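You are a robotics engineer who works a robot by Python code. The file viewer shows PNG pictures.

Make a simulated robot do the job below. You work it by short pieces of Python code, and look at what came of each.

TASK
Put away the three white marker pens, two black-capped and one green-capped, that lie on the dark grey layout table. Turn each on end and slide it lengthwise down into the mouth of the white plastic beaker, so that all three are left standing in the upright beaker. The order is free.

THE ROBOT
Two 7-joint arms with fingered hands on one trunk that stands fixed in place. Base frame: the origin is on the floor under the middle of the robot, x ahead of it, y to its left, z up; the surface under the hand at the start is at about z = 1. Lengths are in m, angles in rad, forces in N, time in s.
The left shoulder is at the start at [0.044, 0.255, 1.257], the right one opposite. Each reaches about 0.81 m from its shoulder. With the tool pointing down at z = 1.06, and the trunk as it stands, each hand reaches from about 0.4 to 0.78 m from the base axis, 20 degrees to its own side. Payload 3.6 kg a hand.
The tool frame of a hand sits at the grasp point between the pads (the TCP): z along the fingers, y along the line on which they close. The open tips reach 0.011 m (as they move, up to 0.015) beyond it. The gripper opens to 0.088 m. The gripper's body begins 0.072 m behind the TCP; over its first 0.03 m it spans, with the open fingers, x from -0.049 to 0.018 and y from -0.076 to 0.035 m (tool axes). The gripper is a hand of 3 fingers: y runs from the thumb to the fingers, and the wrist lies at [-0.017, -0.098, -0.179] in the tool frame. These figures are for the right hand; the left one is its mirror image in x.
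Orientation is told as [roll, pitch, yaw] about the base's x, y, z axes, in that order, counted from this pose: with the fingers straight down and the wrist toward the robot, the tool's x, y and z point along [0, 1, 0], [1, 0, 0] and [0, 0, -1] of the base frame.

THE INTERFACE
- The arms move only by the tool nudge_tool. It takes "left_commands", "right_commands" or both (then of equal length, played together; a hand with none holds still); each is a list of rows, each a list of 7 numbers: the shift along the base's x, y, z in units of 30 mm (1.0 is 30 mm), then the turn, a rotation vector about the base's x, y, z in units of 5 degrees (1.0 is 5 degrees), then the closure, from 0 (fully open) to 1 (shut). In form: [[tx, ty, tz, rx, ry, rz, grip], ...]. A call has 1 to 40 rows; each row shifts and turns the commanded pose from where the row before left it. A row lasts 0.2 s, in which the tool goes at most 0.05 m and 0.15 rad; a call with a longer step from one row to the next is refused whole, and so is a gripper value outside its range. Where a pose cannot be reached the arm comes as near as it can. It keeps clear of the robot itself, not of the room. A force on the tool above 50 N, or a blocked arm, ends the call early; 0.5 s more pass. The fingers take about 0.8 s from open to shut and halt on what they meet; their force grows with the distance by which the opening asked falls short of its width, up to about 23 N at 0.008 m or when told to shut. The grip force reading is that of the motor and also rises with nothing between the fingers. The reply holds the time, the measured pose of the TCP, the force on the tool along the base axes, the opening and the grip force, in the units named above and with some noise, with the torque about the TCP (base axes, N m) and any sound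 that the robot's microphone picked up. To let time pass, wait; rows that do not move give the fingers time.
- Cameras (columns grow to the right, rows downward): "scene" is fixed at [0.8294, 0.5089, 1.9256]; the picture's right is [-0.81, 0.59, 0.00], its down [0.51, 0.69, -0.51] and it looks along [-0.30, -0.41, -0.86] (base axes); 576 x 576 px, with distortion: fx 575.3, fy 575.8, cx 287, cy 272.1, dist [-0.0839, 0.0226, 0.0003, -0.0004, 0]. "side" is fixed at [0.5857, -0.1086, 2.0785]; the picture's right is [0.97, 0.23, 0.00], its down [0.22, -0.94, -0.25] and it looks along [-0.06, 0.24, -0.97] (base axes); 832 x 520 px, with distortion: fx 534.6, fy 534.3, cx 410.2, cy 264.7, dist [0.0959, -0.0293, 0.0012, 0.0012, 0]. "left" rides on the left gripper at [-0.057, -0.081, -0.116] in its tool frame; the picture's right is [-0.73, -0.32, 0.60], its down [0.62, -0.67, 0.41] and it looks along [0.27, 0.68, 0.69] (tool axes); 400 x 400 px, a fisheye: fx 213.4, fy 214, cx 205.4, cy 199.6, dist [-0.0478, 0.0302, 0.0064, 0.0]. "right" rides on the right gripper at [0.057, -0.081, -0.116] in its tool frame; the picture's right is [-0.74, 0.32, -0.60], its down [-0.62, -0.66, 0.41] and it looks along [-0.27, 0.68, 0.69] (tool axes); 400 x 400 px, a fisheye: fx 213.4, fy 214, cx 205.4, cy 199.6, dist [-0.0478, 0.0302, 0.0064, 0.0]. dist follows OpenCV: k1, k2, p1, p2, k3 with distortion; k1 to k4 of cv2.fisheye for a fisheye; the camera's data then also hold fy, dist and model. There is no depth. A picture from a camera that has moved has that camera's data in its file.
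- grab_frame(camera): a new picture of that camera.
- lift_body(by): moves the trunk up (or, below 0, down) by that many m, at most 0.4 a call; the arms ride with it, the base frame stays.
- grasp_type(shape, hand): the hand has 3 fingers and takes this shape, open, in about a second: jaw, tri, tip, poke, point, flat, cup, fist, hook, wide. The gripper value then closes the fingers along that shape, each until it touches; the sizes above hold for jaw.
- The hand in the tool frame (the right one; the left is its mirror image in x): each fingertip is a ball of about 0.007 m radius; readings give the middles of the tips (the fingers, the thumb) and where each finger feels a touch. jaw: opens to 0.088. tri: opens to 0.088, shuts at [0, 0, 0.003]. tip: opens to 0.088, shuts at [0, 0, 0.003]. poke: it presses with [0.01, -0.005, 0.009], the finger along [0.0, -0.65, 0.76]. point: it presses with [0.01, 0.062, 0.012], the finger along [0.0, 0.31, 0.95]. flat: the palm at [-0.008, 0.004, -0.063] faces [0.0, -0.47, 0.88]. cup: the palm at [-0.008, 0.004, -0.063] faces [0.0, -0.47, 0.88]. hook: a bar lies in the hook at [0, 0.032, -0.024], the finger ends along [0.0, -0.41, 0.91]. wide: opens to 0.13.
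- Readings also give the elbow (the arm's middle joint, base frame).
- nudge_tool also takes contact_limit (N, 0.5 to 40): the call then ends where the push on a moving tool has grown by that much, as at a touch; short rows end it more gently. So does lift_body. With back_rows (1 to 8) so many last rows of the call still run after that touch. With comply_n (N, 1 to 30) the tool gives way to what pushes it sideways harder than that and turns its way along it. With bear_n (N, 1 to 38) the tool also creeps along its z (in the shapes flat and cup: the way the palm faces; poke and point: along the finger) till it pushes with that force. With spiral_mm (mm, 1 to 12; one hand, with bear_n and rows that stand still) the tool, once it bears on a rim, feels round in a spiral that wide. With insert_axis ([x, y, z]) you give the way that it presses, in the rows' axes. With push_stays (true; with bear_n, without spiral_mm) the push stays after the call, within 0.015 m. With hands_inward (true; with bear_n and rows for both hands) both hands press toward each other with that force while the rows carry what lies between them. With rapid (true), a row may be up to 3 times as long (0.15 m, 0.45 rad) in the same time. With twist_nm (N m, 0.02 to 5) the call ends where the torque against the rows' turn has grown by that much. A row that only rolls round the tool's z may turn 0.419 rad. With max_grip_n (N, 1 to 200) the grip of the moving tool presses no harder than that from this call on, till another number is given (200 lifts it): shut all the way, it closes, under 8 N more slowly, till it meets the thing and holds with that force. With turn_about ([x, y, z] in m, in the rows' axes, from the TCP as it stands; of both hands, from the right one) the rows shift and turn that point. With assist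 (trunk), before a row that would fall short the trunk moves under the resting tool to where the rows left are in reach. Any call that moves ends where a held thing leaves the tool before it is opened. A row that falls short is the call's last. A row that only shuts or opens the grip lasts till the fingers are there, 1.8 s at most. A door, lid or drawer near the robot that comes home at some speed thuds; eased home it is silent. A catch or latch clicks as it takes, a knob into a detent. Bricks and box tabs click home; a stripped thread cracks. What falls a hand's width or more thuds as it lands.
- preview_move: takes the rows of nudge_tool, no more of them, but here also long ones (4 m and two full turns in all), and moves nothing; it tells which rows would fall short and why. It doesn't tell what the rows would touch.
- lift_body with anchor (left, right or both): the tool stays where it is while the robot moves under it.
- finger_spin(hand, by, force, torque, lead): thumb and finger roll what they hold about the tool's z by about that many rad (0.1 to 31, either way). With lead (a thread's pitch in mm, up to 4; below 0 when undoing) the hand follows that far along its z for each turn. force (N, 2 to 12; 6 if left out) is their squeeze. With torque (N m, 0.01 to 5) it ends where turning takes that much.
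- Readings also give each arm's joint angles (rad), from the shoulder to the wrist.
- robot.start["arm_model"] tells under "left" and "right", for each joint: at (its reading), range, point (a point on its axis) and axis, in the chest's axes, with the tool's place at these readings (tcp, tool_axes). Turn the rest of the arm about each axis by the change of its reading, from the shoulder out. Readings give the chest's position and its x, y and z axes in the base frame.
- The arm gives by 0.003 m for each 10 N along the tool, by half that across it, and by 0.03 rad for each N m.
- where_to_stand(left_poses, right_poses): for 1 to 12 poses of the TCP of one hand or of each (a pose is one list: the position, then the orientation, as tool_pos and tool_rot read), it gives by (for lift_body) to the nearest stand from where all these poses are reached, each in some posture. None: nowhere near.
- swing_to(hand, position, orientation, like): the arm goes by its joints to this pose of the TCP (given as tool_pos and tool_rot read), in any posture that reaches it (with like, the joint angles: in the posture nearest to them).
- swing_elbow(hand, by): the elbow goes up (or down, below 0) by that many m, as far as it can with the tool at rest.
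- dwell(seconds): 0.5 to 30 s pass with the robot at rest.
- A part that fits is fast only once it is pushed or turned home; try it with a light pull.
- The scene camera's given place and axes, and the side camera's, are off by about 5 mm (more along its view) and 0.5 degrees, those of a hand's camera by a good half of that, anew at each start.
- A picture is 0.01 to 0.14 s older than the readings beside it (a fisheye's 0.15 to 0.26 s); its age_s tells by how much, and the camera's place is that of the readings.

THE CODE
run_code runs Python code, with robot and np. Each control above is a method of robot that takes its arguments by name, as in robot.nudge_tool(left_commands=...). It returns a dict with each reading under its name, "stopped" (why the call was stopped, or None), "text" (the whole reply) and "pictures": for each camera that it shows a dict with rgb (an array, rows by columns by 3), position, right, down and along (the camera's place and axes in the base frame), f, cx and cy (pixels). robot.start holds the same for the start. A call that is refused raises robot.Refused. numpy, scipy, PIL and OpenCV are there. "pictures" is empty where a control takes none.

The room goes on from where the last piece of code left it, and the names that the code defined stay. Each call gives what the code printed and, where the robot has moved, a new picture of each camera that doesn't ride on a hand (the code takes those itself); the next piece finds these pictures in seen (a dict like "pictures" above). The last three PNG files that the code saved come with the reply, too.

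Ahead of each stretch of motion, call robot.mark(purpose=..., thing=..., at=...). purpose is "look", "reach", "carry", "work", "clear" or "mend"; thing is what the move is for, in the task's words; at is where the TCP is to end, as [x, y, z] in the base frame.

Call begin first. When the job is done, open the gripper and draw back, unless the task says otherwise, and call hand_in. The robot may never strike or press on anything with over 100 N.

Request:
begin()

```text
The code runs in /workdir/runs/start0.
clock: 0.0
left_tool_pos: [0.4224, 0.3684, 1.3501]
left_tool_rot: [0.0, 0.0, -0.002]
left_contact_force: [-0.4, -0.7, -0.8]
left_moment: [-0.01, 0.0, -0.01]
left_width: 0.0879
left_grip_force: 0.1
left_shape: jaw
left_fingertips: [[-0.0098, 0.0506, 0.0028], [0.0098, 0.0513, 0.0033], [0.0001, -0.051, 0.001]]
left_joint angles: [1.738, 1.058, -0.691, 1.847, 1.412, -2.014, 0.635]
left_elbow: [0.2104, 0.519, 1.2976]
right_tool_pos: [0.5675, -0.0722, 1.3066]
right_tool_rot: [0.0, 0.001, -0.001]
right_contact_force: [0.2, 0.3, -1.0]
right_moment: [0.01, -0.01, 0.01]
right_width: 0.0877
right_grip_force: 0.0
right_shape: jaw
right_fingertips: [[0.0099, 0.0505, 0.0033], [-0.01, 0.0509, 0.0035], [-0.0004, -0.0514, 0.0009]]
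right_joint angles: [1.684, 0.134, -0.815, 1.342, 0.782, -1.951, 0.81]
right_elbow: [0.357, -0.2757, 1.2938]
trunk travel left (down, up): [-0.4, 0.357]
chest position: [0.0289, -0.0001, 1.258]
chest axes: [[0.9978, -0.0003, -0.0663], [0.0002, 1.0, -0.001], [0.0663, 0.001, 0.9978]]
at 0 s; pictures: scene, side
```

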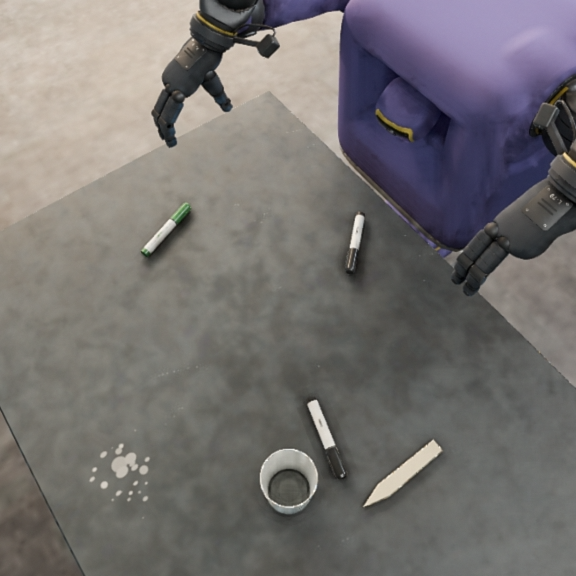

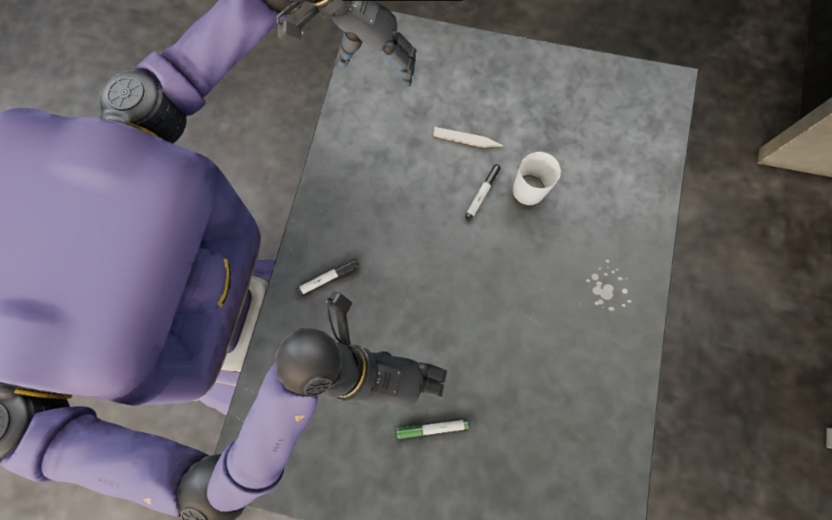

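```python
import numpy as np, cv2, json
from PIL import Image
st=robot.start
print(st.keys())
print(st['text'])
print(json.dumps(st['arm_model'],default=lambda o:np.array(o).tolist()))
for k,p in st['pictures'].items():
    print(k,{a:(b if a!='rgb' else b.shape) for a,b in p.items()})
    Image.fromarray(p['rgb']).resize((p['rgb'].shape[1]*2,p['rgb'].shape[0]*2),Image.LANCZOS).save(f'{k}_x2.png')
```

```text
dict_keys(['stopped', 'text', 'clock', 'left_tool_pos', 'left_tool_rot', 'left_contact_force', 'left_moment', 'left_width', 'left_grip_force', 'left_shape', 'left_fingertips', 'left_joint angles', 'left_elbow', 'right_tool_pos', 'right_tool_rot', 'right_contact_force', 'right_moment', 'right_width', 'right_grip_force', 'right_shape', 'right_fingertips', 'right_joint angles', 'right_elbow', 'trunk travel left (down, up)', 'chest position', 'chest axes', 'pictures', 'arm_model'])
clock: 0.0
left_tool_pos: [0.4224, 0.3684, 1.3501]
left_tool_rot: [0.0, 0.0, -0.002]
left_contact_force: [-0.4, -0.7, -0.8]
left_moment: [-0.01, 0.0, -0.01]
left_width: 0.0879
left_grip_force: 0.1
left_shape: jaw
left_fingertips: [[-0.0098, 0.0506, 0.0028], [0.0098, 0.0513, 0.0033], [0.0001, -0.051, 0.001]]
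left_joint angles: [1.738, 1.058, -0.691, 1.847, 1.412, -2.014, 0.635]
left_elbow: [0.2104, 0.519, 1.2976]
right_tool_pos: [0.5675, -0.0722, 1.3066]
right_tool_rot: [0.0, 0.001, -0.001]
right_contact_force: [0.2, 0.3, -1.0]
right_moment: [0.01, -0.01, 0.01]
right_width: 0.0877
right_grip_force: 0.0
right_shape: jaw
right_fingertips: [[0.0099, 0.0505, 0.0033], [-0.01, 0.0509, 0.0035], [-0.0004, -0.0514, 0.0009]]
right_joint angles: [1.684, 0.134, -0.815, 1.342, 0.782, -1.951, 0.81]
right_elbow: [0.357, -0.2757, 1.2938]
trunk travel left (down, up): [-0.4, 0.357]
chest position: [0.0289, -0.0001, 1.258]
chest axes: [[0.9978, -0.0003, -0.0663], [0.0002, 1.0, -0.001], [0.0663, 0.001, 0.9978]]
{"left": {"at": [1.73905, 1.05697, -0.69063, 1.84638, 1.41127, -2.01341, 0.63617], "range": [[-1.15192, 2.96706], [-0.40143, 2.56563], [-2.56563, 2.56563], [0.03491, 2.51327], [-2.86234, 2.86234], [-2.00713, 2.00713], [-3.00197, 3.00197]], "point": [[0.016, 0.1853, 0.0009], [0.016, 0.2534, 0.0009], [0.0613, 0.3349, 0.0088], [0.1792, 0.5159, 0.0522], [0.2207, 0.4882, 0.135], [0.2731, 0.3826, 0.2914], [0.3092, 0.3827, 0.2499]], "axis": [[0.0001, -1.0, -0.001], [-0.1706, -0.001, 0.9853], [-0.4842, -0.8709, -0.0847], [0.7702, -0.3783, -0.5135], [-0.2677, 0.539, -0.7986], [-0.4492, -0.8031, -0.3915], [-0.6556, -0.0014, 0.7551]], "slides": [false, false, false, false, false, false, false], "tcp": [0.3831, 0.3662, 0.1196], "tool_axes": [[0.0007, 1.0, 0.0025], [0.9976, -0.0009, 0.0691], [0.0691, 0.0024, -0.9976]]}, "right": {"at": [1.68459, 0.13526, -0.81577, 1.34181, 0.78243, -1.95163, 0.80931], "range": [[-1.15192, 2.96706], [-0.40143, 2.56563], [-2.56563, 2.56563], [0.03491, 2.51327], [-2.86234, 2.86234], [-2.00713, 2.00713], [-3.00197, 3.00197]], "point": [[0.016, -0.1878, 0.0005], [0.016,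 -0.2559, 0.0004], [0.1081, -0.2685, 0.0112], [0.3236, -0.2769, 0.0566], [0.3736, -0.2236, 0.1199], [0.4207, -0.0921, 0.2572], [0.4567, -0.0921, 0.2156]], "axis": [[0.0001, -1.0, -0.001], [0.1167, 0.001, -0.9932], [0.9841, -0.1348, 0.1155], [-0.1767, -0.6798, 0.7118], [0.2404, 0.6714, 0.701], [0.5477, -0.6901, 0.4732], [0.6546, 0.0012, -0.756]], "slides": [false, false, false, false, false, false, false], "tcp": [0.5304, -0.0751, 0.0853], "tool_axes": [[-0.0007, 1.0, 0.0009], [0.9977, 0.0007, 0.0678], [0.0678, 0.001, -0.9977]]}}
scene {'position': array([0.8294, 0.5089, 1.9256]), 'right': array([-0.8078,  0.5895,  0.    ]), 'down': array([ 0.5058,  0.693 , -0.5137]), 'along': array([-0.3028, -0.415 , -0.858 ]), 'f': 575.3, 'cx': 287.0, 'cy': 272.1, 'fy': 575.8, 'dist': array([-0.0839,  0.0226,  0.0003, -0.0004,  0.    ]), 'model': 'radial', 'age_s': 0.032, 'rgb': (576, 576, 3)}
right {'position': array([ 0.4875, -0.0149,  1.4227]), 'right': array([ 0.3197, -0.7341,  0.5991]), 'down': array([-0.6649, -0.6242, -0.4102]), 'along': array([ 0.6751, -0.2672, -0.6877]), 'f': 213.4, 'cx': 205.4, 'cy': 199.6, 'fy': 214.0, 'dist': array([-0.0478,  0.0302,  0.0064,  0.    ]), 'model': 'fisheye', 'age_s': 0.208, 'rgb': (400, 400, 3)}
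left {'position': array([0.3415, 0.3115, 1.4655]), 'right': array([-0.3196, -0.7344, -0.5988]), 'down': array([-0.6641,  0.6243, -0.4112]), 'along': array([ 0.6758,  0.2663, -0.6873]), 'f': 213.4, 'cx': 205.4, 'cy': 199.6, 'fy': 214.0, 'dist': array([-0.0478,  0.0302,  0.0064,  0.    ]), 'model': 'fisheye', 'age_s': 0.174, 'rgb': (400, 400, 3)}
side {'position': array([ 0.5857, -0.1086,  2.0785]), 'right': array([0.9735, 0.2288, 0.    ]), 'down': array([ 0.2215, -0.9424, -0.2508]), 'along': array([-0.0574,  0.2441, -0.968 ]), 'f': 534.6, 'cx': 410.2, 'cy': 264.7, 'fy': 534.3, 'dist': array([ 0.0959, -0.0293,  0.0012,  0.0012,  0.    ]), 'model': 'radial', 'age_s': 0.046, 'rgb': (520, 832, 3)}
at 0 s; pictures: right_x2.png, left_x2.png, side_x2.png
```

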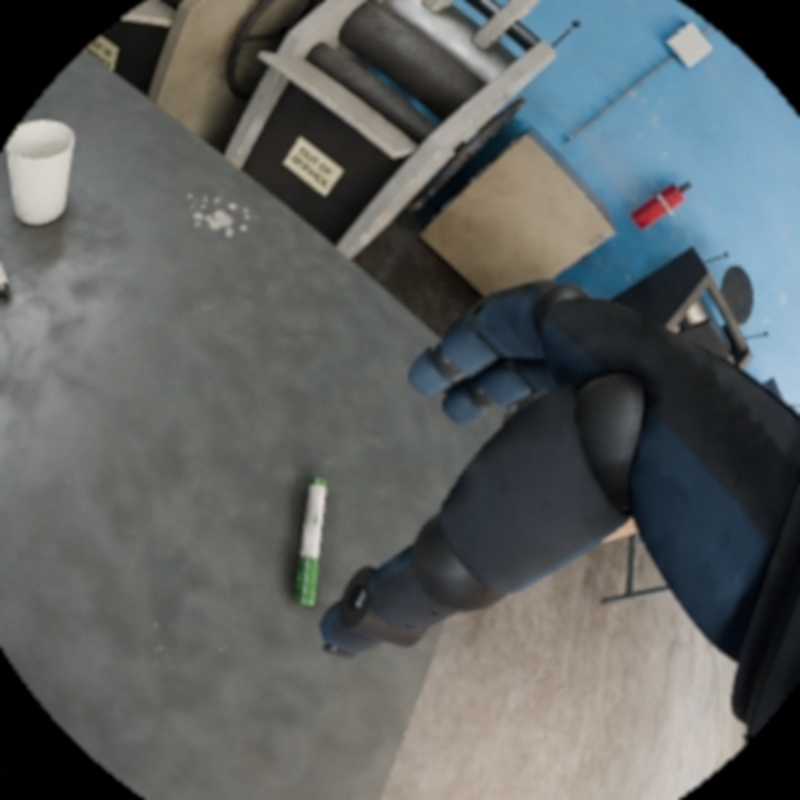

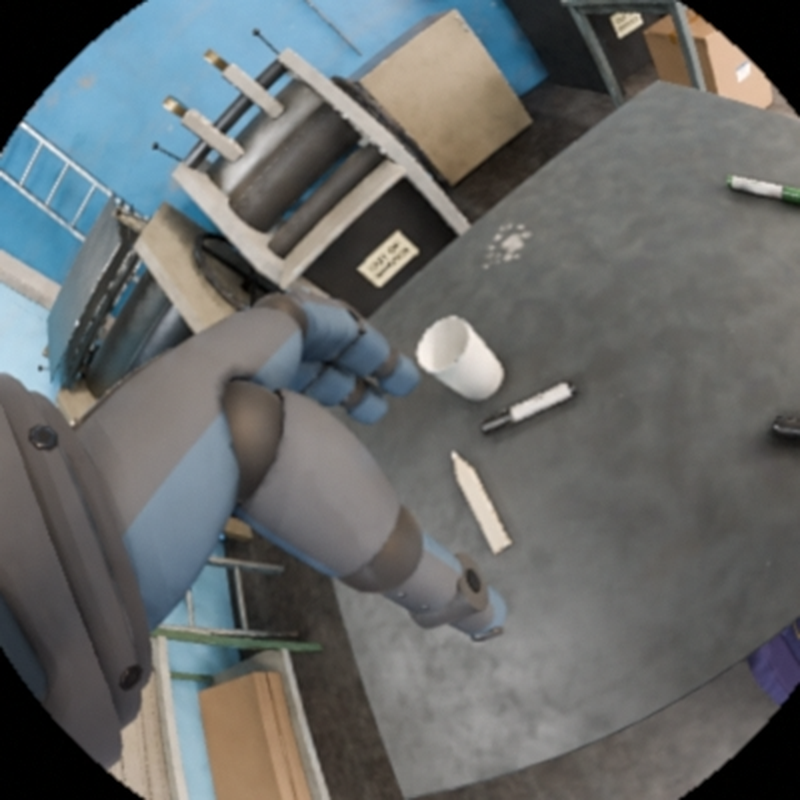

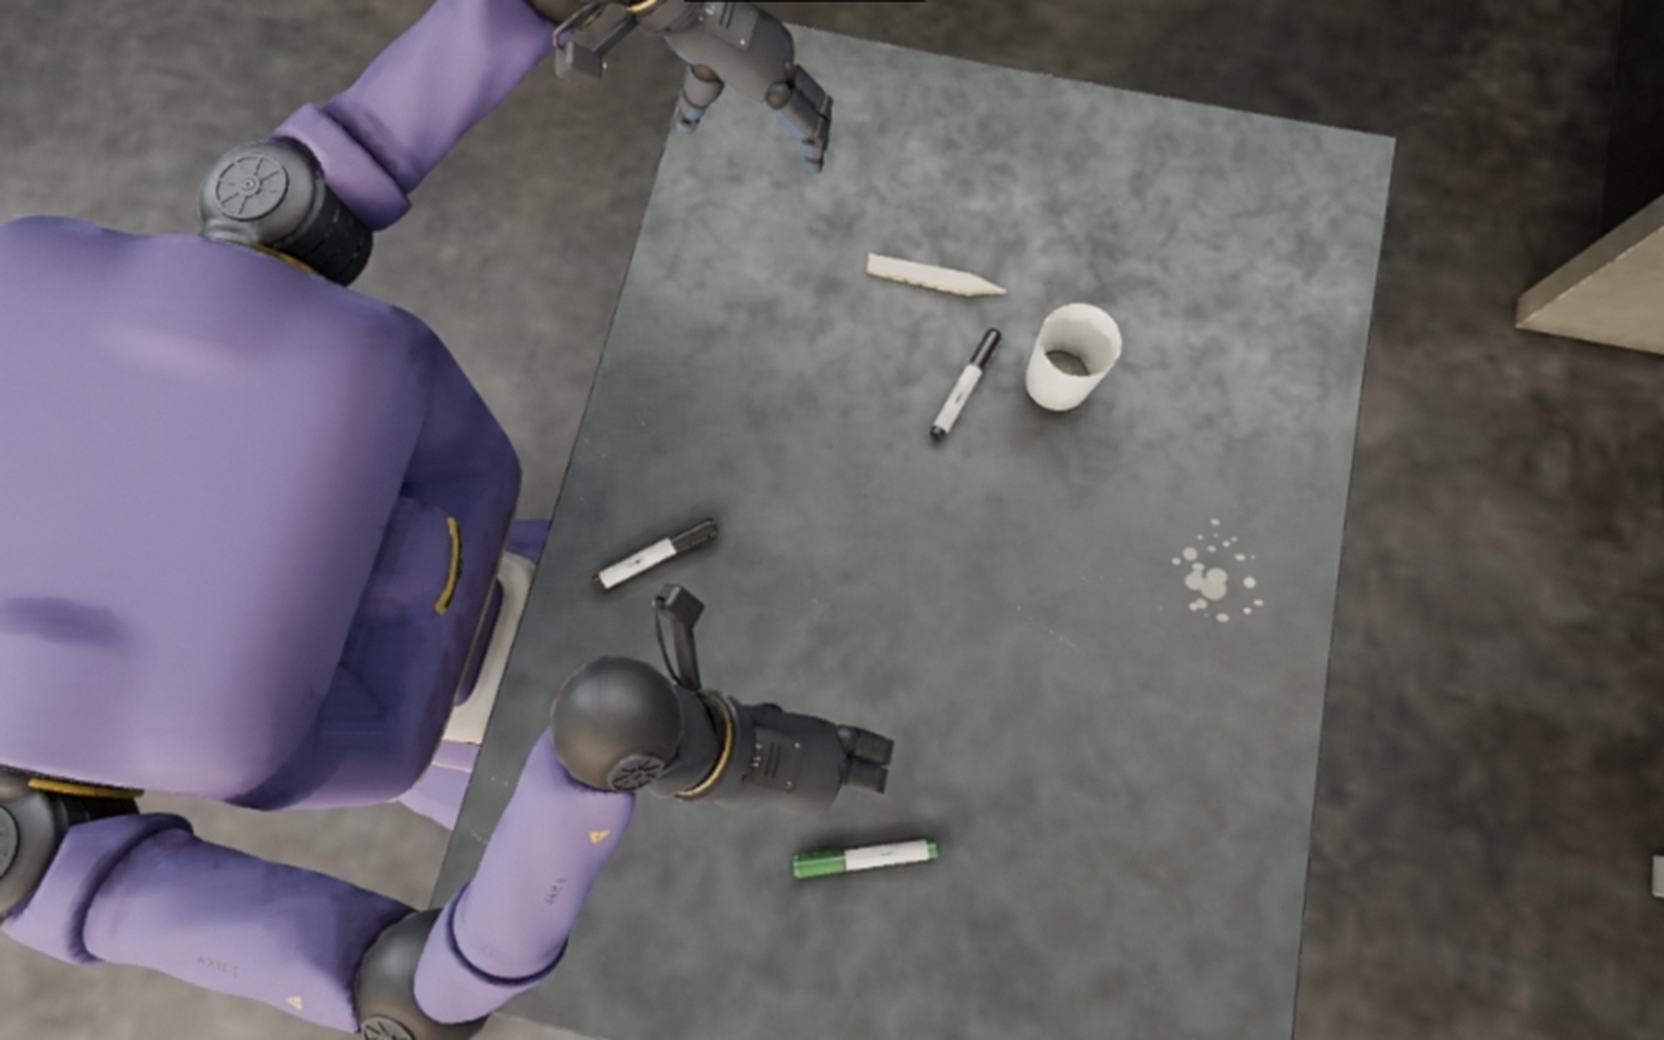

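```python
P0=st['pictures']
def ray(p,uv):
    uv=np.array(uv,float).reshape(-1,1,2)
    K=np.array([[p['f'],0,p['cx']],[0,p['fy'],p['cy']],[0,0,1]])
    if p['model']=='fisheye':
        n=cv2.fisheye.undistortPoints(uv,K,np.array(p['dist'],float).reshape(4,1))
    else:
        n=cv2.undistortPoints(uv,K,np.array(p['dist'],float))
    n=n.reshape(-1,2)
    d=n[:,:1]*p['right']+n[:,1:]*p['down']+p['along']
    d/=np.linalg.norm(d,axis=1,keepdims=True)
    return d if len(d)>1 else d[0]
def proj(p,X):
    X=np.array(X,float).reshape(-1,3)-p['position']
    c=np.stack([X@p['right'],X@p['down'],X@p['along']],1)
    K=np.array([[p['f'],0,p['cx']],[0,p['fy'],p['cy']],[0,0,1]])
    if p['model']=='fisheye':
        r=np.hypot(c[:,0],c[:,1]); th=np.arctan2(r,c[:,2]); k=p['dist']
        td=th*(1+k[0]*th**2+k[1]*th**4+k[2]*th**6+k[3]*th**8)
        uv=np.stack([p['f']*td*c[:,0]/r+p['cx'],p['fy']*td*c[:,1]/r+p['cy']],1)
    else:
        uv=cv2.projectPoints(c,np.zeros(3),np.zeros(3),K,np.array(p['dist'],float))[0].reshape(-1,2)
    return uv if len(uv)>1 else uv[0]
def onz(p,uv,z):
    d=ray(p,uv); return p['position']+d*((z-p['position'][2])/d[2])
def tri(obs):
    A=np.zeros((3,3));b=np.zeros(3)
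    for p,uv in obs:
        d=ray(p,uv);M=np.eye(3)-np.outer(d,d);A+=M;b+=M@p['position']
    X=np.linalg.solve(A,b)
    return X,[np.round(proj(p,X)-np.array(uv),1).tolist() for p,uv in obs]
def crop(p,c,half,s,grid=10,marks=None):
    im=p['rgb'];x0=int(c[0]-half);y0=int(c[1]-half)
    a=Image.fromarray(im).crop((x0,y0,x0+2*half,y0+2*half)).resize((2*half*s,2*half*s),Image.BICUBIC)
    a=np.array(a)
    if grid:
      for x in range(x0,x0+2*half):
        if x%grid==0:
            X=int((x-x0+.5)*s); cv2.line(a,(X,0),(X,8),(255,255,0),1); cv2.putText(a,str(x),(X-12,20),0,.35,(255,255,0),1)
      for y in range(y0,y0+2*half):
        if y%grid==0:
            Y=int((y-y0+.5)*s); cv2.line(a,(0,Y),(8,Y),(255,255,0),1); cv2.putText(a,str(y),(10,Y+4),0,.35,(255,255,0),1)
    if marks is not None:
        for m in np.array(marks).reshape(-1,2):
            cv2.circle(a,(int((m[0]-x0+.5)*s),int((m[1]-y0+.5)*s)),2,(255,0,0),-1)
    return a
def save(n,a): Image.fromarray(a).save(n)
sc,sd=P0['scene'],P0['side']
save('a.png',np.vstack([np.hstack([crop(sc,(165,229),50,6),crop(sc,(356,242),50,6)]),np.hstack([crop(sc,(326,438),50,6),crop(sc,(289,481),50,6)])]))
save('b.png',np.vstack([np.hstack([crop(sd,(433,430),50,6),crop(sd,(328,277),50,6)]),np.hstack([crop(sd,(483,192),50,6),crop(sd,(537,178),50,6)])]))
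save('c.png',np.vstack([np.hstack([crop(P0['right'],(155,270),50,6),crop(P0['right'],(50,90),50,6)]),np.hstack([crop(P0['left'],(250,190),50,6),crop(P0['left'],(350,150),75,4)])]))
```

```text
at 0 s; pictures: a.png, b.png, c.png
```

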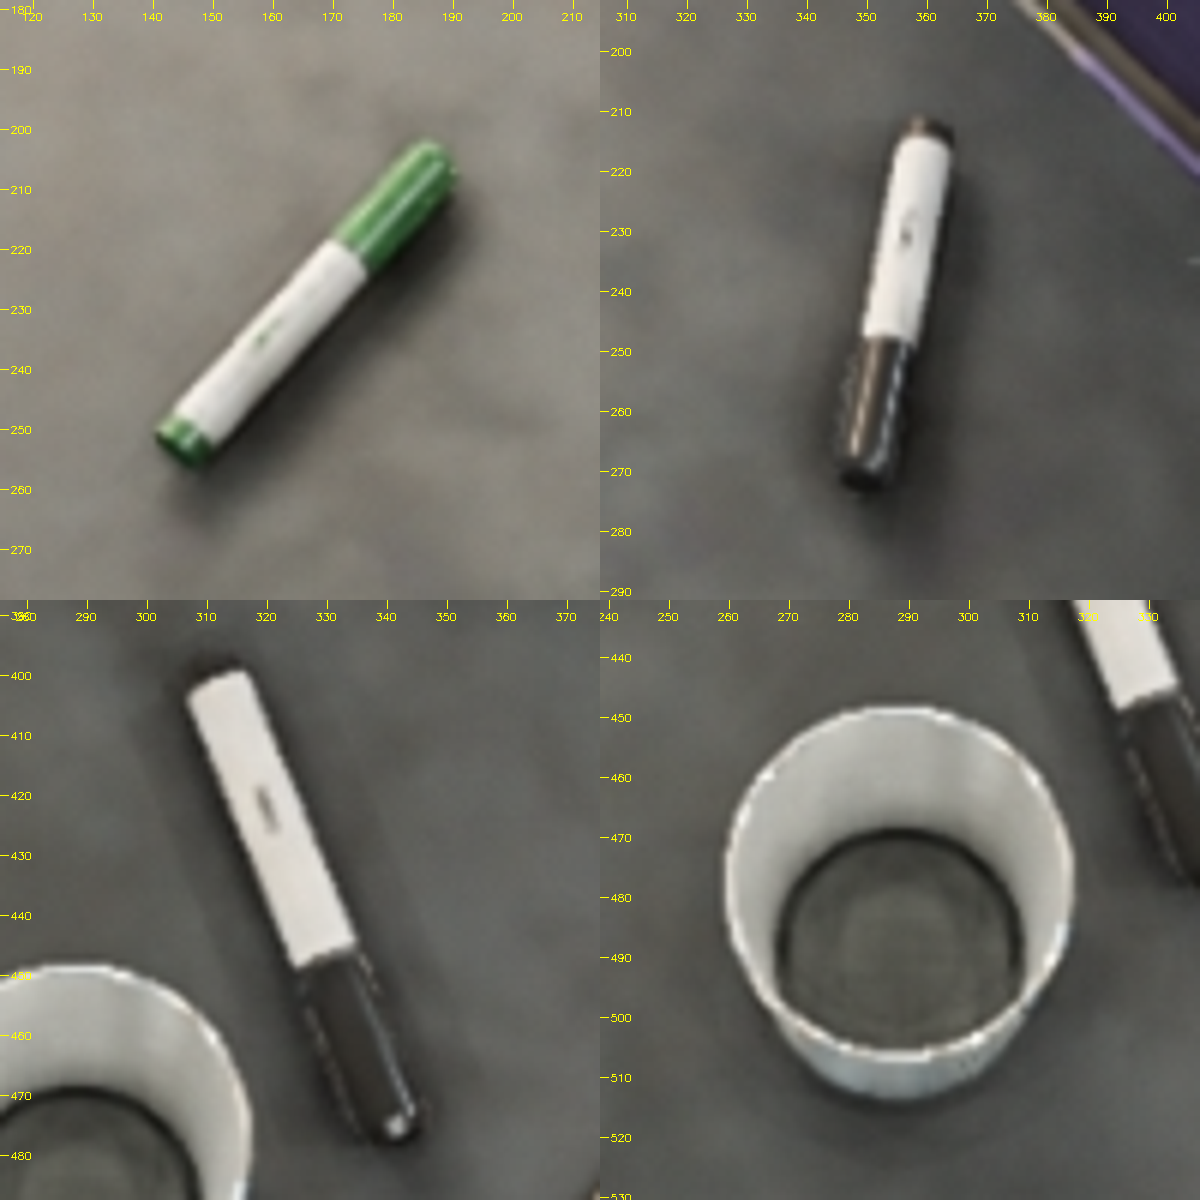

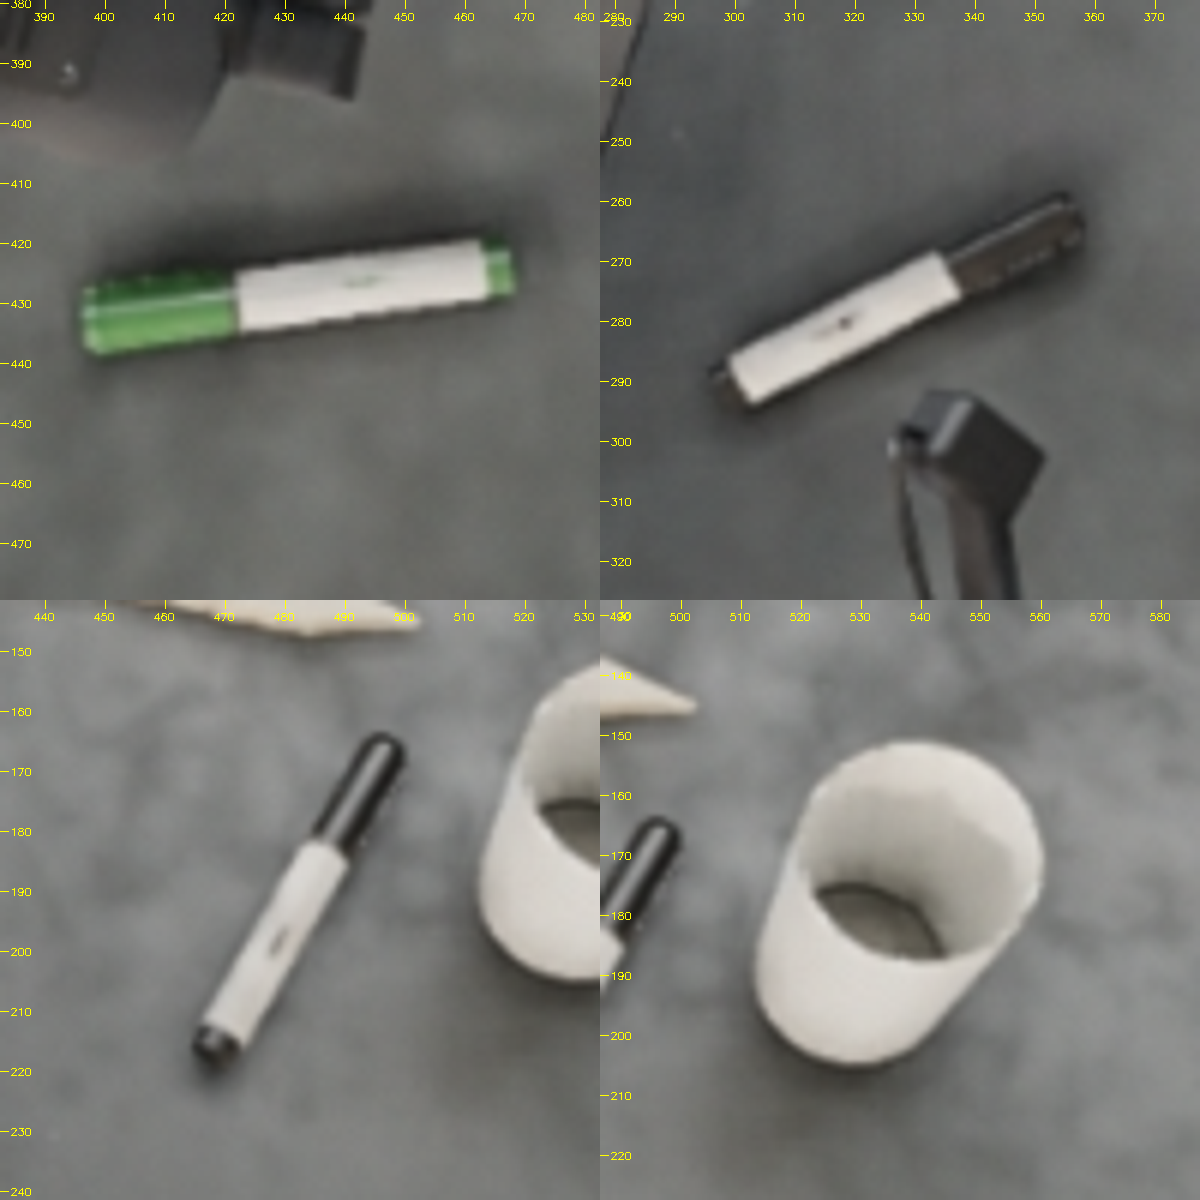

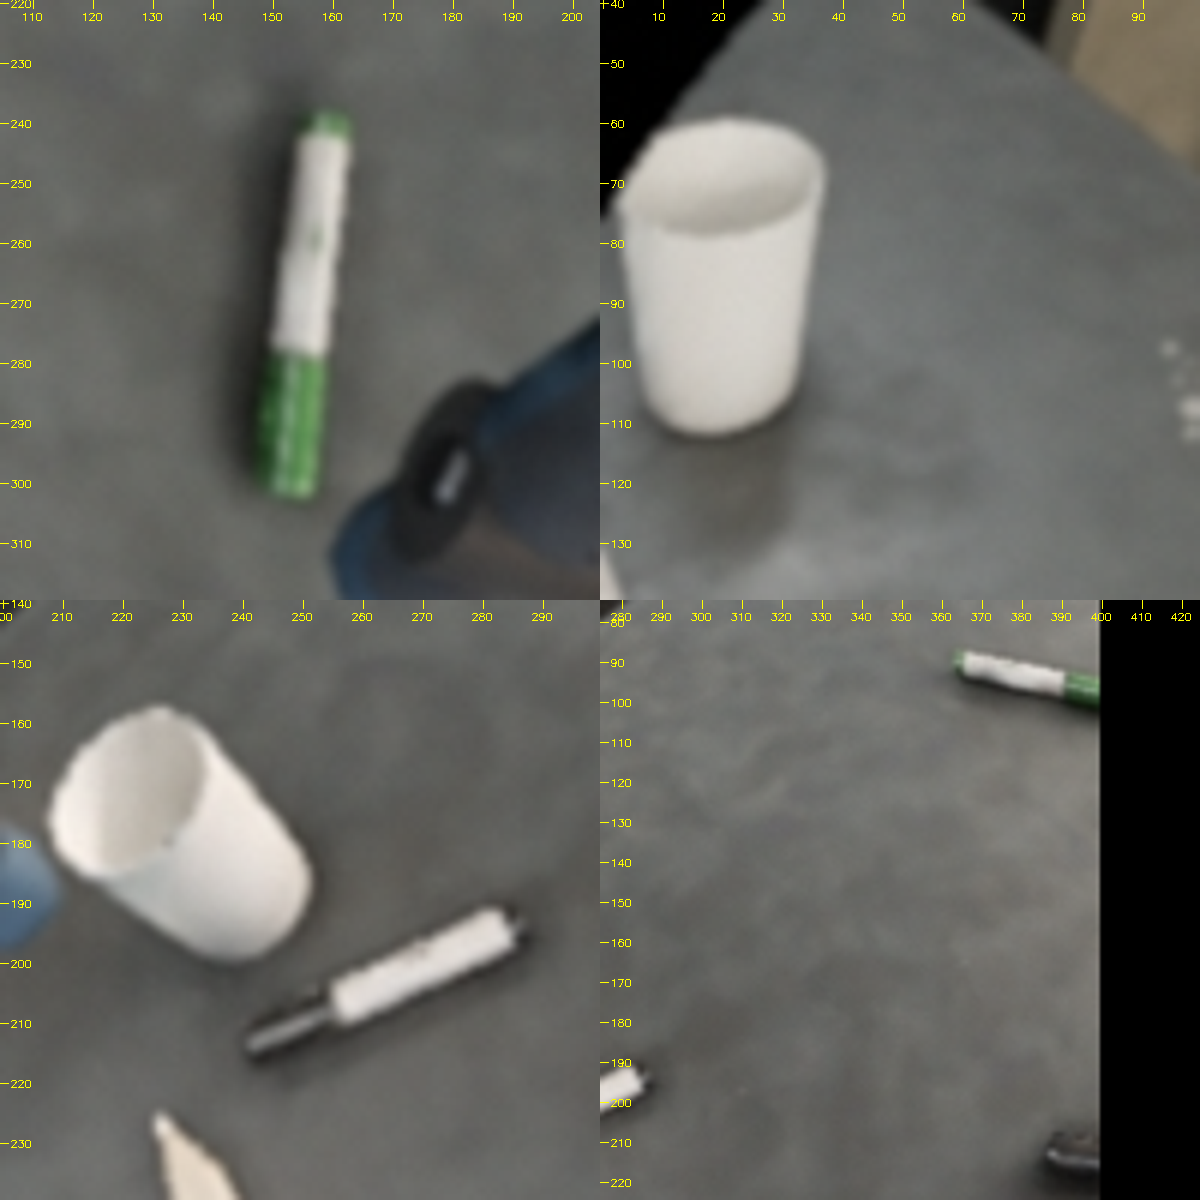

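```python
obs={
'Gc':{'scene':(173,221.3),'side':(422.3,429.5),'right':(154.5,278.3),'left':(390.5,95)},
'Gt':{'scene':(148,249.5),'side':(463.3,424.3),'right':(158.8,242),'left':(365.5,90.3)},
'Gcap':{'scene':(188,205),'side':(396.5,433),'right':(152.6,301.5)},
'Gtail':{'scene':(144.5,253.5),'side':(468,424.3),'right':(159.5,238.3)},
'Ac':{'scene':(354,248),'side':(335.5,272.5)},
'At':{'scene':(359.5,215.5),'side':(301,289.8)},
'Acap':{'scene':(349.5,270.5),'side':(357,262)},
'Atail':{'scene':(360,212),'side':(297,291.5)},
'Bc':{'scene':(329.5,446.7),'side':(487.5,183.5),'left':(255.7,206.5)},
'Bt':{'scene':(312,401.3),'side':(470.3,213.5),'left':(284,193.5)},
'Bcap':{'scene':(341,477),'side':(497,165),'left':(241,213.5)},
'rim':{'scene':(288.5,477.5),'side':(540,169.5),'left':(221,171.5),'right':(20,69)},
}
for k,o in obs.items():
    X,r=tri([(P0[c],uv) for c,uv in o.items()]); print(k,X.round(4),r)
save('a.png',np.vstack([np.hstack([crop(sc,(122,472),50,6),crop(sd,(608,287),50,6)]),np.hstack([crop(P0['left'],(255,122),25,12),crop(P0['right'],(110,108),25,12)])]))
save('b.png',np.vstack([np.hstack([crop(sc,(402,472),50,6),crop(sd,(468,140),50,6)]),np.hstack([crop(P0['left'],(240,250),50,6),crop(P0['left'],(340,60),50,6)])]))
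```

```text
Gc [ 0.62   -0.1472  1.0221] [[1.7, 1.0], [1.1, 0.1], [1.2, 0.0], [0.6, -0.2]]
Gt [ 0.6929 -0.1186  1.0223] [[0.9, 1.4], [1.3, -0.9], [0.8, 0.9], [0.6, -0.6]]
Gcap [ 0.5746 -0.1652  1.0219] [[2.0, 0.3], [1.0, 0.6], [1.1, 0.0]]
Gtail [ 0.7013 -0.1167  1.0224] [[1.0, 0.3], [1.2, -0.8], [1.1, 1.0]]
Ac [0.3803 0.106  1.0276] [[0.0, -0.0], [0.0, 0.0]]
At [0.3239 0.0554 1.0295] [[0.4, -0.1], [0.3, 0.3]]
Acap [0.4166 0.1378 1.0244] [[0.1, -0.1], [0.1, 0.1]]
Atail [0.3177 0.0499 1.0302] [[0.6, -0.2], [0.4, 0.4]]
Bc [0.643  0.368  1.0232] [[0.8, -0.1], [0.7, -0.0], [0.4, -0.1]]
Bt [0.6206 0.2932 1.0227] [[0.6, -0.1], [0.3, 0.4], [-0.1, -0.0]]
Bcap [0.6558 0.4131 1.0212] [[0.9, -1.3], [1.2, 0.9], [-0.4, 0.6]]
rim [0.7306 0.3809 1.1107] [[1.6, -1.4], [0.5, -0.6], [-0.7, 0.1], [1.2, 0.9]]
at 0 s; pictures: a.png, b.png
```

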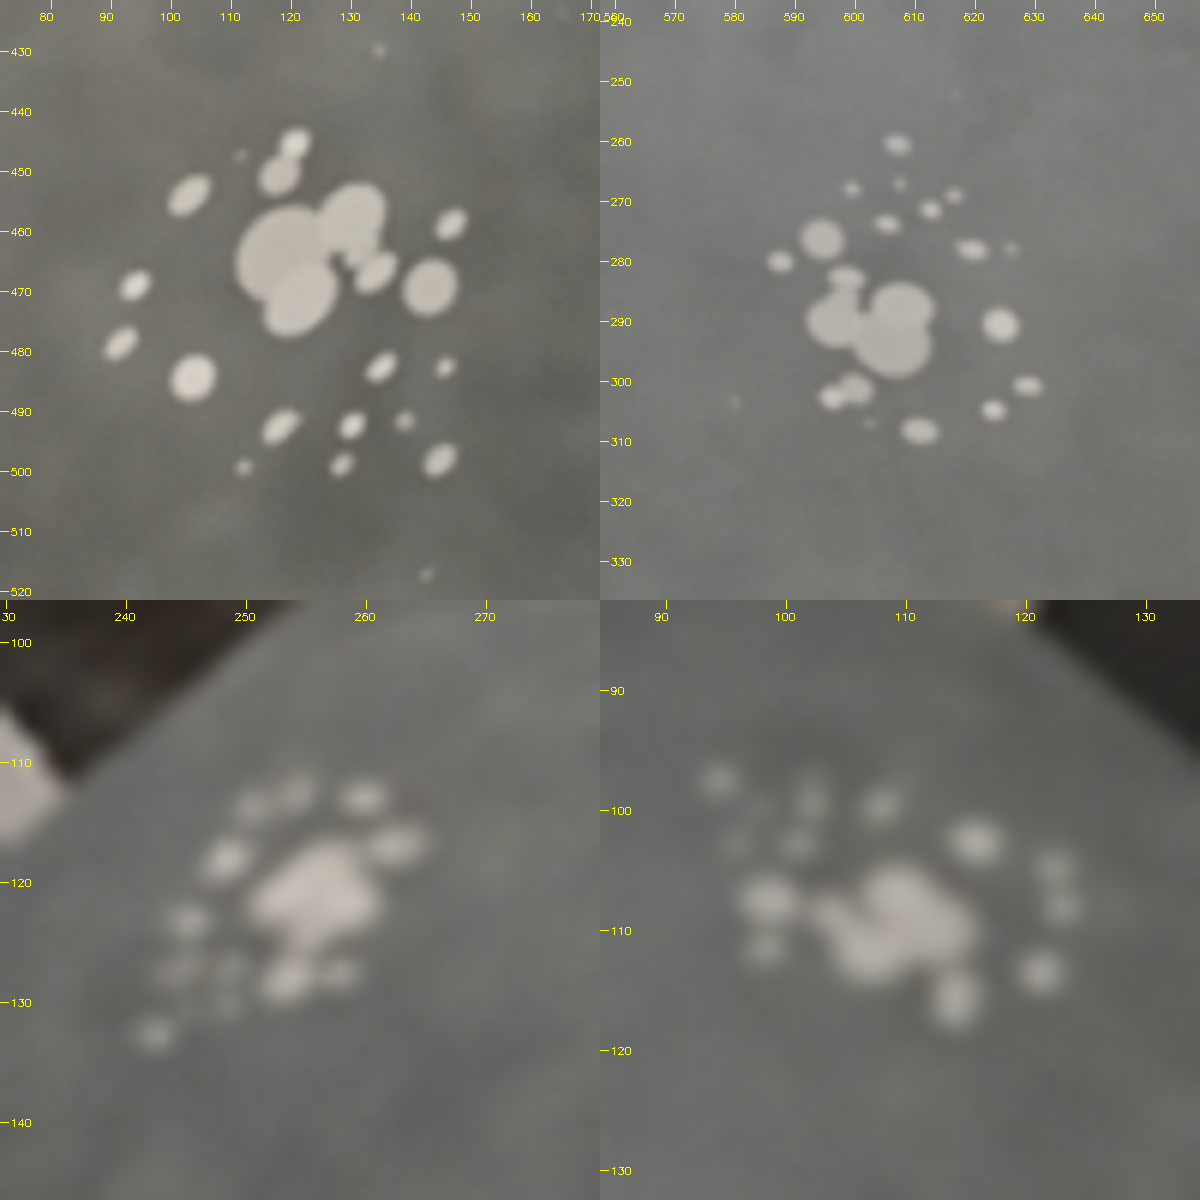

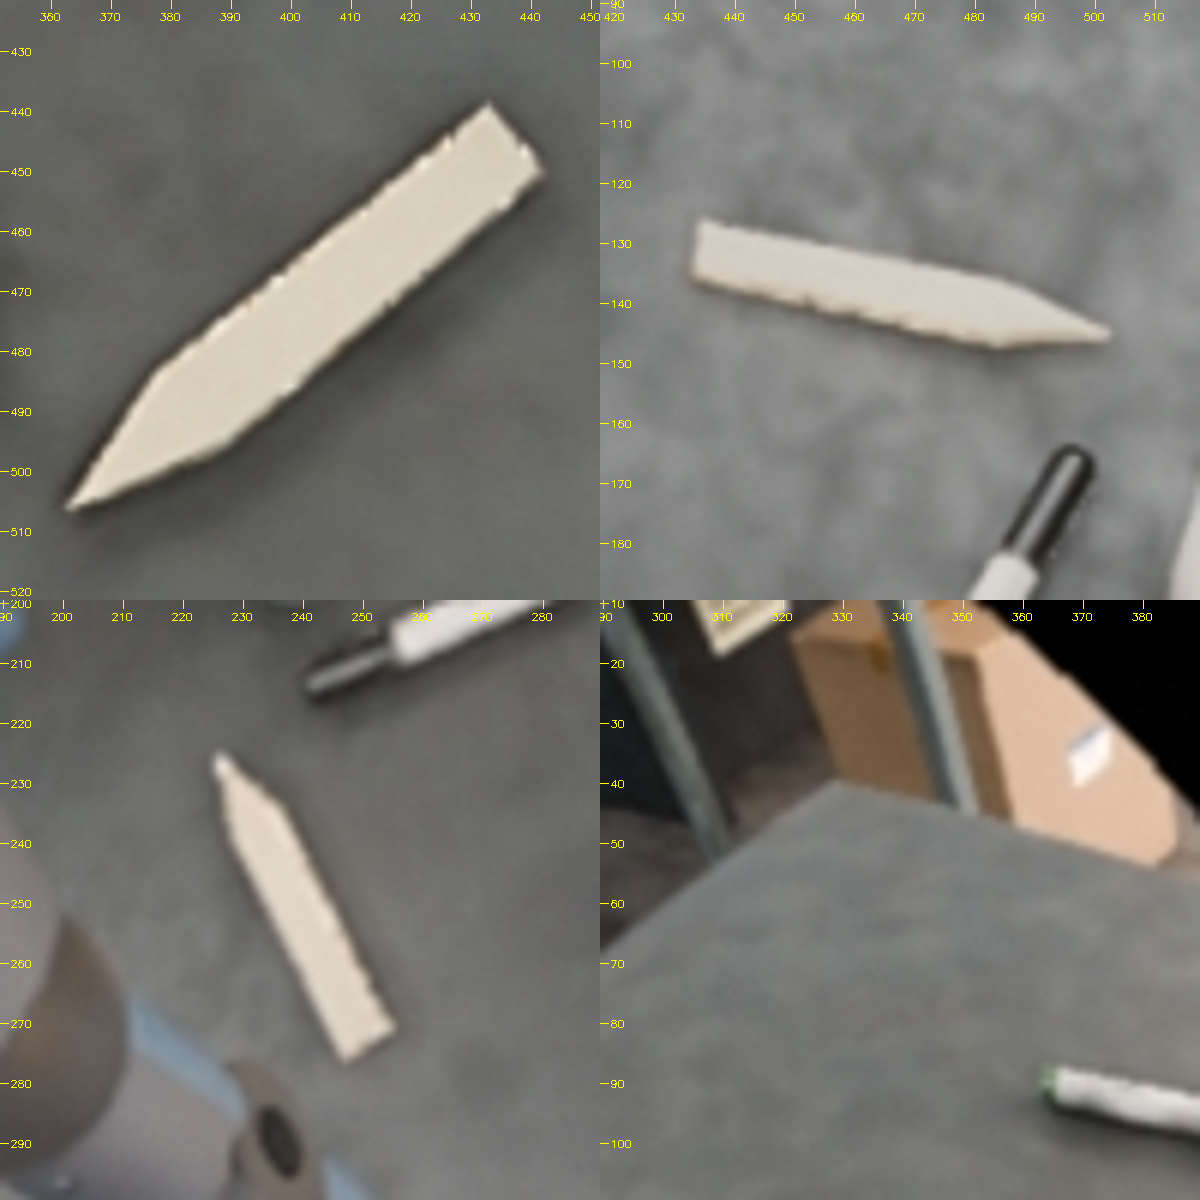

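```python
from scipy.optimize import least_squares
from scipy.spatial.transform import Rotation as Rot
obs.update({
's1':{'scene':(103.8,484.3),'side':(624.3,290.6),'right':(115.8,102.6),'left':(248.5,118.2)},
's2':{'scene':(143.3,469.4),'side':(594.7,276.3),'right':(98.5,107.6),'left':(253.5,128)},
's3':{'scene':(103.1,454),'side':(611,308.2),'right':(121.2,113.5),'left':(259.8,113)},
's4':{'scene':(145,498),'side':(607.1,260.5),'right':(94.5,97.5),'left':(242.5,132.6)},
's5':{'scene':(146.7,458.8),'side':(587.6,280),'right':(98.3,111.3),'left':(257.8,127.5)},
's6':{'scene':(91.8,478.6),'side':(628.9,300.7),'right':(122.4,104.8),'left':(250.6,113.8)},
'stip':{'scene':(363,506.3),'side':(502.3,145),'left':(226,224.8)},
'sc1':{'scene':(433,438.5),'side':(433,135.7),'left':(255.3,270.8)},
'sc2':{'scene':(442.2,450),'side':(434.2,126),'left':(247,276.6)},
})
def adj(p,v):
    q=dict(p);R=Rot.from_rotvec(v[3:]).as_matrix()
    q['position']=p['position']+v[:3]
    for k in('right','down','along'):q[k]=R@p[k]
    return q
cams=['scene','side','left','right'];names=list(obs)
X0=np.array([tri([(P0[c],uv) for c,uv in obs[k].items()])[0] for k in names])
def res(x):
    cv=x[:24].reshape(4,6);X=x[24:-1].reshape(-1,3);h=x[-1];r=[]
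    Q={c:adj(P0[c],cv[i]) for i,c in enumerate(cams)}
    for i,c in enumerate(cams):
        s=1 if i<2 else .6
        r+=list(cv[i,:3]/(.004*s))+list(cv[i,3:]/(np.radians(.35)*s))
    for k,Xk in zip(names,X):
        sg=.3 if k[0]=='s' and k[1].isdigit() else .7
        for c,uv in obs[k].items(): r+=list((proj(Q[c],Xk)-uv)/sg)
        if k[0]=='s' and k[1].isdigit(): r.append((Xk[2]-h)/.0003)
        if k[0] in'GAB': r.append((Xk[2]-h-.010)/.002)
    return np.array(r)
s=least_squares(res,np.r_[np.zeros(24),X0.ravel(),1.012],loss='soft_l1')
cv=s.x[:24].reshape(4,6);Xs=dict(zip(names,s.x[24:-1].reshape(-1,3)));H=s.x[-1]
print(cv.round(4),H,s.cost)
cov=np.linalg.inv(s.jac.T@s.jac);print('sd h',cov[-1,-1]**.5)
for k in Xs:print(k,Xs[k].round(4))
CV=dict(zip(cams,cv));SC=adj(sc,CV['scene']);SD=adj(sd,CV['side'])
for k in 'GAB':
    d=Xs[k+'c']-Xs[k+'t'];print(k,np.linalg.norm(d),np.degrees(np.arctan2(d[1],d[0])),np.linalg.norm(Xs[k+'cap']-Xs[k+'c']))
# beaker
for uv in [(259.5,477.5),(317.5,477.5),(288.5,448.3),(288.5,507)]: print(onz(SC,uv,Xs['rim'][2]))
for uv in [(268,489),(309,489),(288.5,468.5),(288.5,514)]: print(onz(SC,uv,H))
for uv in [(512.5,188),(528,204.5)]: print(onz(SD,uv,H))
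for uv in [(270,91),(0,227),(0,407),(85,575),(575,385)]: print('edge',onz(SC,uv,H))
for uv in [(697,69),(647,519),(395,12),(240,370),(277,255)]: print('edge',onz(SD,uv,H))
```

```text
[[-0.0045  0.0001 -0.0062 -0.0007 -0.0043 -0.0009]
 [-0.0013  0.0002  0.0022  0.0004 -0.0052  0.0024]
 [-0.0002  0.0014  0.0024  0.0005  0.0011  0.0007]
 [ 0.0024 -0.0016 -0.0014 -0.0014 -0.0013 -0.0027]] 1.0121310962599903 17.17082760851239
sd h 0.004414142305105044
Gc [ 0.6218 -0.147   1.0216]
Gt [ 0.6947 -0.1188  1.0222]
Gcap [ 0.5769 -0.1645  1.0214]
Gtail [ 0.7035 -0.1164  1.0217]
Ac [0.3817 0.1074 1.0227]
At [0.3249 0.0565 1.0229]
Acap [0.4188 0.1395 1.022 ]
Atail [0.3185 0.0509 1.0231]
Bc [0.6446 0.3691 1.0231]
Bt [0.6224 0.2947 1.0225]
Bcap [0.6577 0.4146 1.0218]
rim [0.733  0.3818 1.11  ]
s1 [0.9573 0.2093 1.0121]
s2 [0.8963 0.2251 1.0121]
s3 [0.9367 0.1674 1.0121]
s4 [0.9155 0.2637 1.0122]
s5 [0.884  0.214  1.0121]
s6 [0.9687 0.1909 1.0121]
stip [0.6586 0.4663 1.0192]
sc1 [0.5058 0.4539 1.0178]
sc2 [0.5053 0.4768 1.0177]
G 0.07811947773992817 -158.87757517113425 0.048256915078211345
A 0.07632548593173312 41.87910888036719 0.049001448576456046
B 0.07768919004144796 73.34245467488182 0.04736759719334939
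[0.76496635 0.35827446 1.11002312]
[0.7012296  0.40498639 1.11002312]
[0.70958939 0.34954749 1.11002312]
[0.7557757  0.41259728 1.11002312]
[0.75705999 0.36159014 1.0121311 ]
[0.70700425 0.39827151 1.0121311 ]
[0.71396991 0.35527736 1.0121311 ]
[0.75330496 0.40897792 1.0121311 ]
[0.69909841 0.37669037 1.0121311 ]
[0.73785817 0.34737678 1.0121311 ]
edge [ 0.25587856 -0.34093718  1.0121311 ]
edge [ 0.90358037 -0.34834819  1.0121311 ]
edge [ 1.04244910e+00 -9.76347216e-04  1.01213110e+00]
edge [1.03973211 0.3065501  1.0121311 ]
edge [0.24928742 0.53376461 1.0121311 ]
edge [1.03736585 0.74270596 1.0121311 ]
edge [ 1.0453496  -0.19675732  1.0121311 ]
edge [0.35240441 0.73871465 1.0121311 ]
edge [ 0.25353455 -0.12056888  1.0121311 ]
edge [0.25405891 0.11763376 1.0121311 ]
at 0 s; pictures: none, as the robot has not moved
```

```python
R0=np.array([[0,1,0],[1,0,0],[0,0,-1.]]).T
def RM(rpy): return Rot.from_euler('xyz',rpy).as_matrix()@R0
def RPY(R): return Rot.from_matrix(R@R0.T).as_euler('xyz')
d2r=np.radians
def ax(k):
    d=Xs[k+'c']-Xs[k+'t'];d[2]=0;return d/np.linalg.norm(d)
capend={k:Xs[k+'c']+ax(k)*.0485 for k in 'GAB'}
tailend={k:Xs[k+'t']-ax(k)*.009 for k in 'GAB'}
print(capend,tailend)
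def wts(**k):
    try:
        r=robot.where_to_stand(**k);return r['text']
    except robot.Refused as e: return str(e)
g=capend['G']-ax('G')*.025; g[2]=1.025
a=tailend['A']+ax('A')*.025; a[2]=1.025
b=tailend['B']+ax('B')*.025; b[2]=1.025
print(g,a,b)
print('G left',wts(left_poses=[[*g,0,0,d2r(-69)]]))
print('A left',wts(left_poses=[[*a,0,0,d2r(-48)]]))
print('B left',wts(left_poses=[[*b,0,0,d2r(-16.7)]]))
for yaw in (20,40,60,80):
  print('ins left',yaw,wts(left_poses=[[.733,.382,1.14,d2r(-90),0,d2r(yaw)],[.733,.382,1.26,d2r(-90),0,d2r(yaw)]]))
for yaw in (-40,-20,0):
  print('ins right',yaw,wts(right_poses=[[.733,.382,1.14,d2r(90),0,d2r(yaw)]]))
```

```text
{'G': array([ 0.57656908, -0.16447587,  1.02161359]), 'A': array([0.41783292, 0.1397998 , 1.02268268]), 'B': array([0.65852975, 0.41554269, 1.02307314])} {'G': array([ 0.70307465, -0.11560454,  1.02218966]), 'A': array([0.31819276, 0.05046336, 1.02292012]), 'B': array([0.61977828, 0.2860287 , 1.0225022 ])}
[ 0.5998894  -0.15546682  1.025     ] [0.33680664 0.06715238 1.025     ] [0.62694454 0.30997958 1.025     ]
G left by: None
A left by: 0.0
B left by: -0.1
ins left 20 by: None
ins left 40 by: -0.2
ins left 60 by: -0.1
ins left 80 by: -0.1
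ins right -40 by: None
ins right -20 by: None
ins right 0 by: None
at 0 s; pictures: scene, side
```

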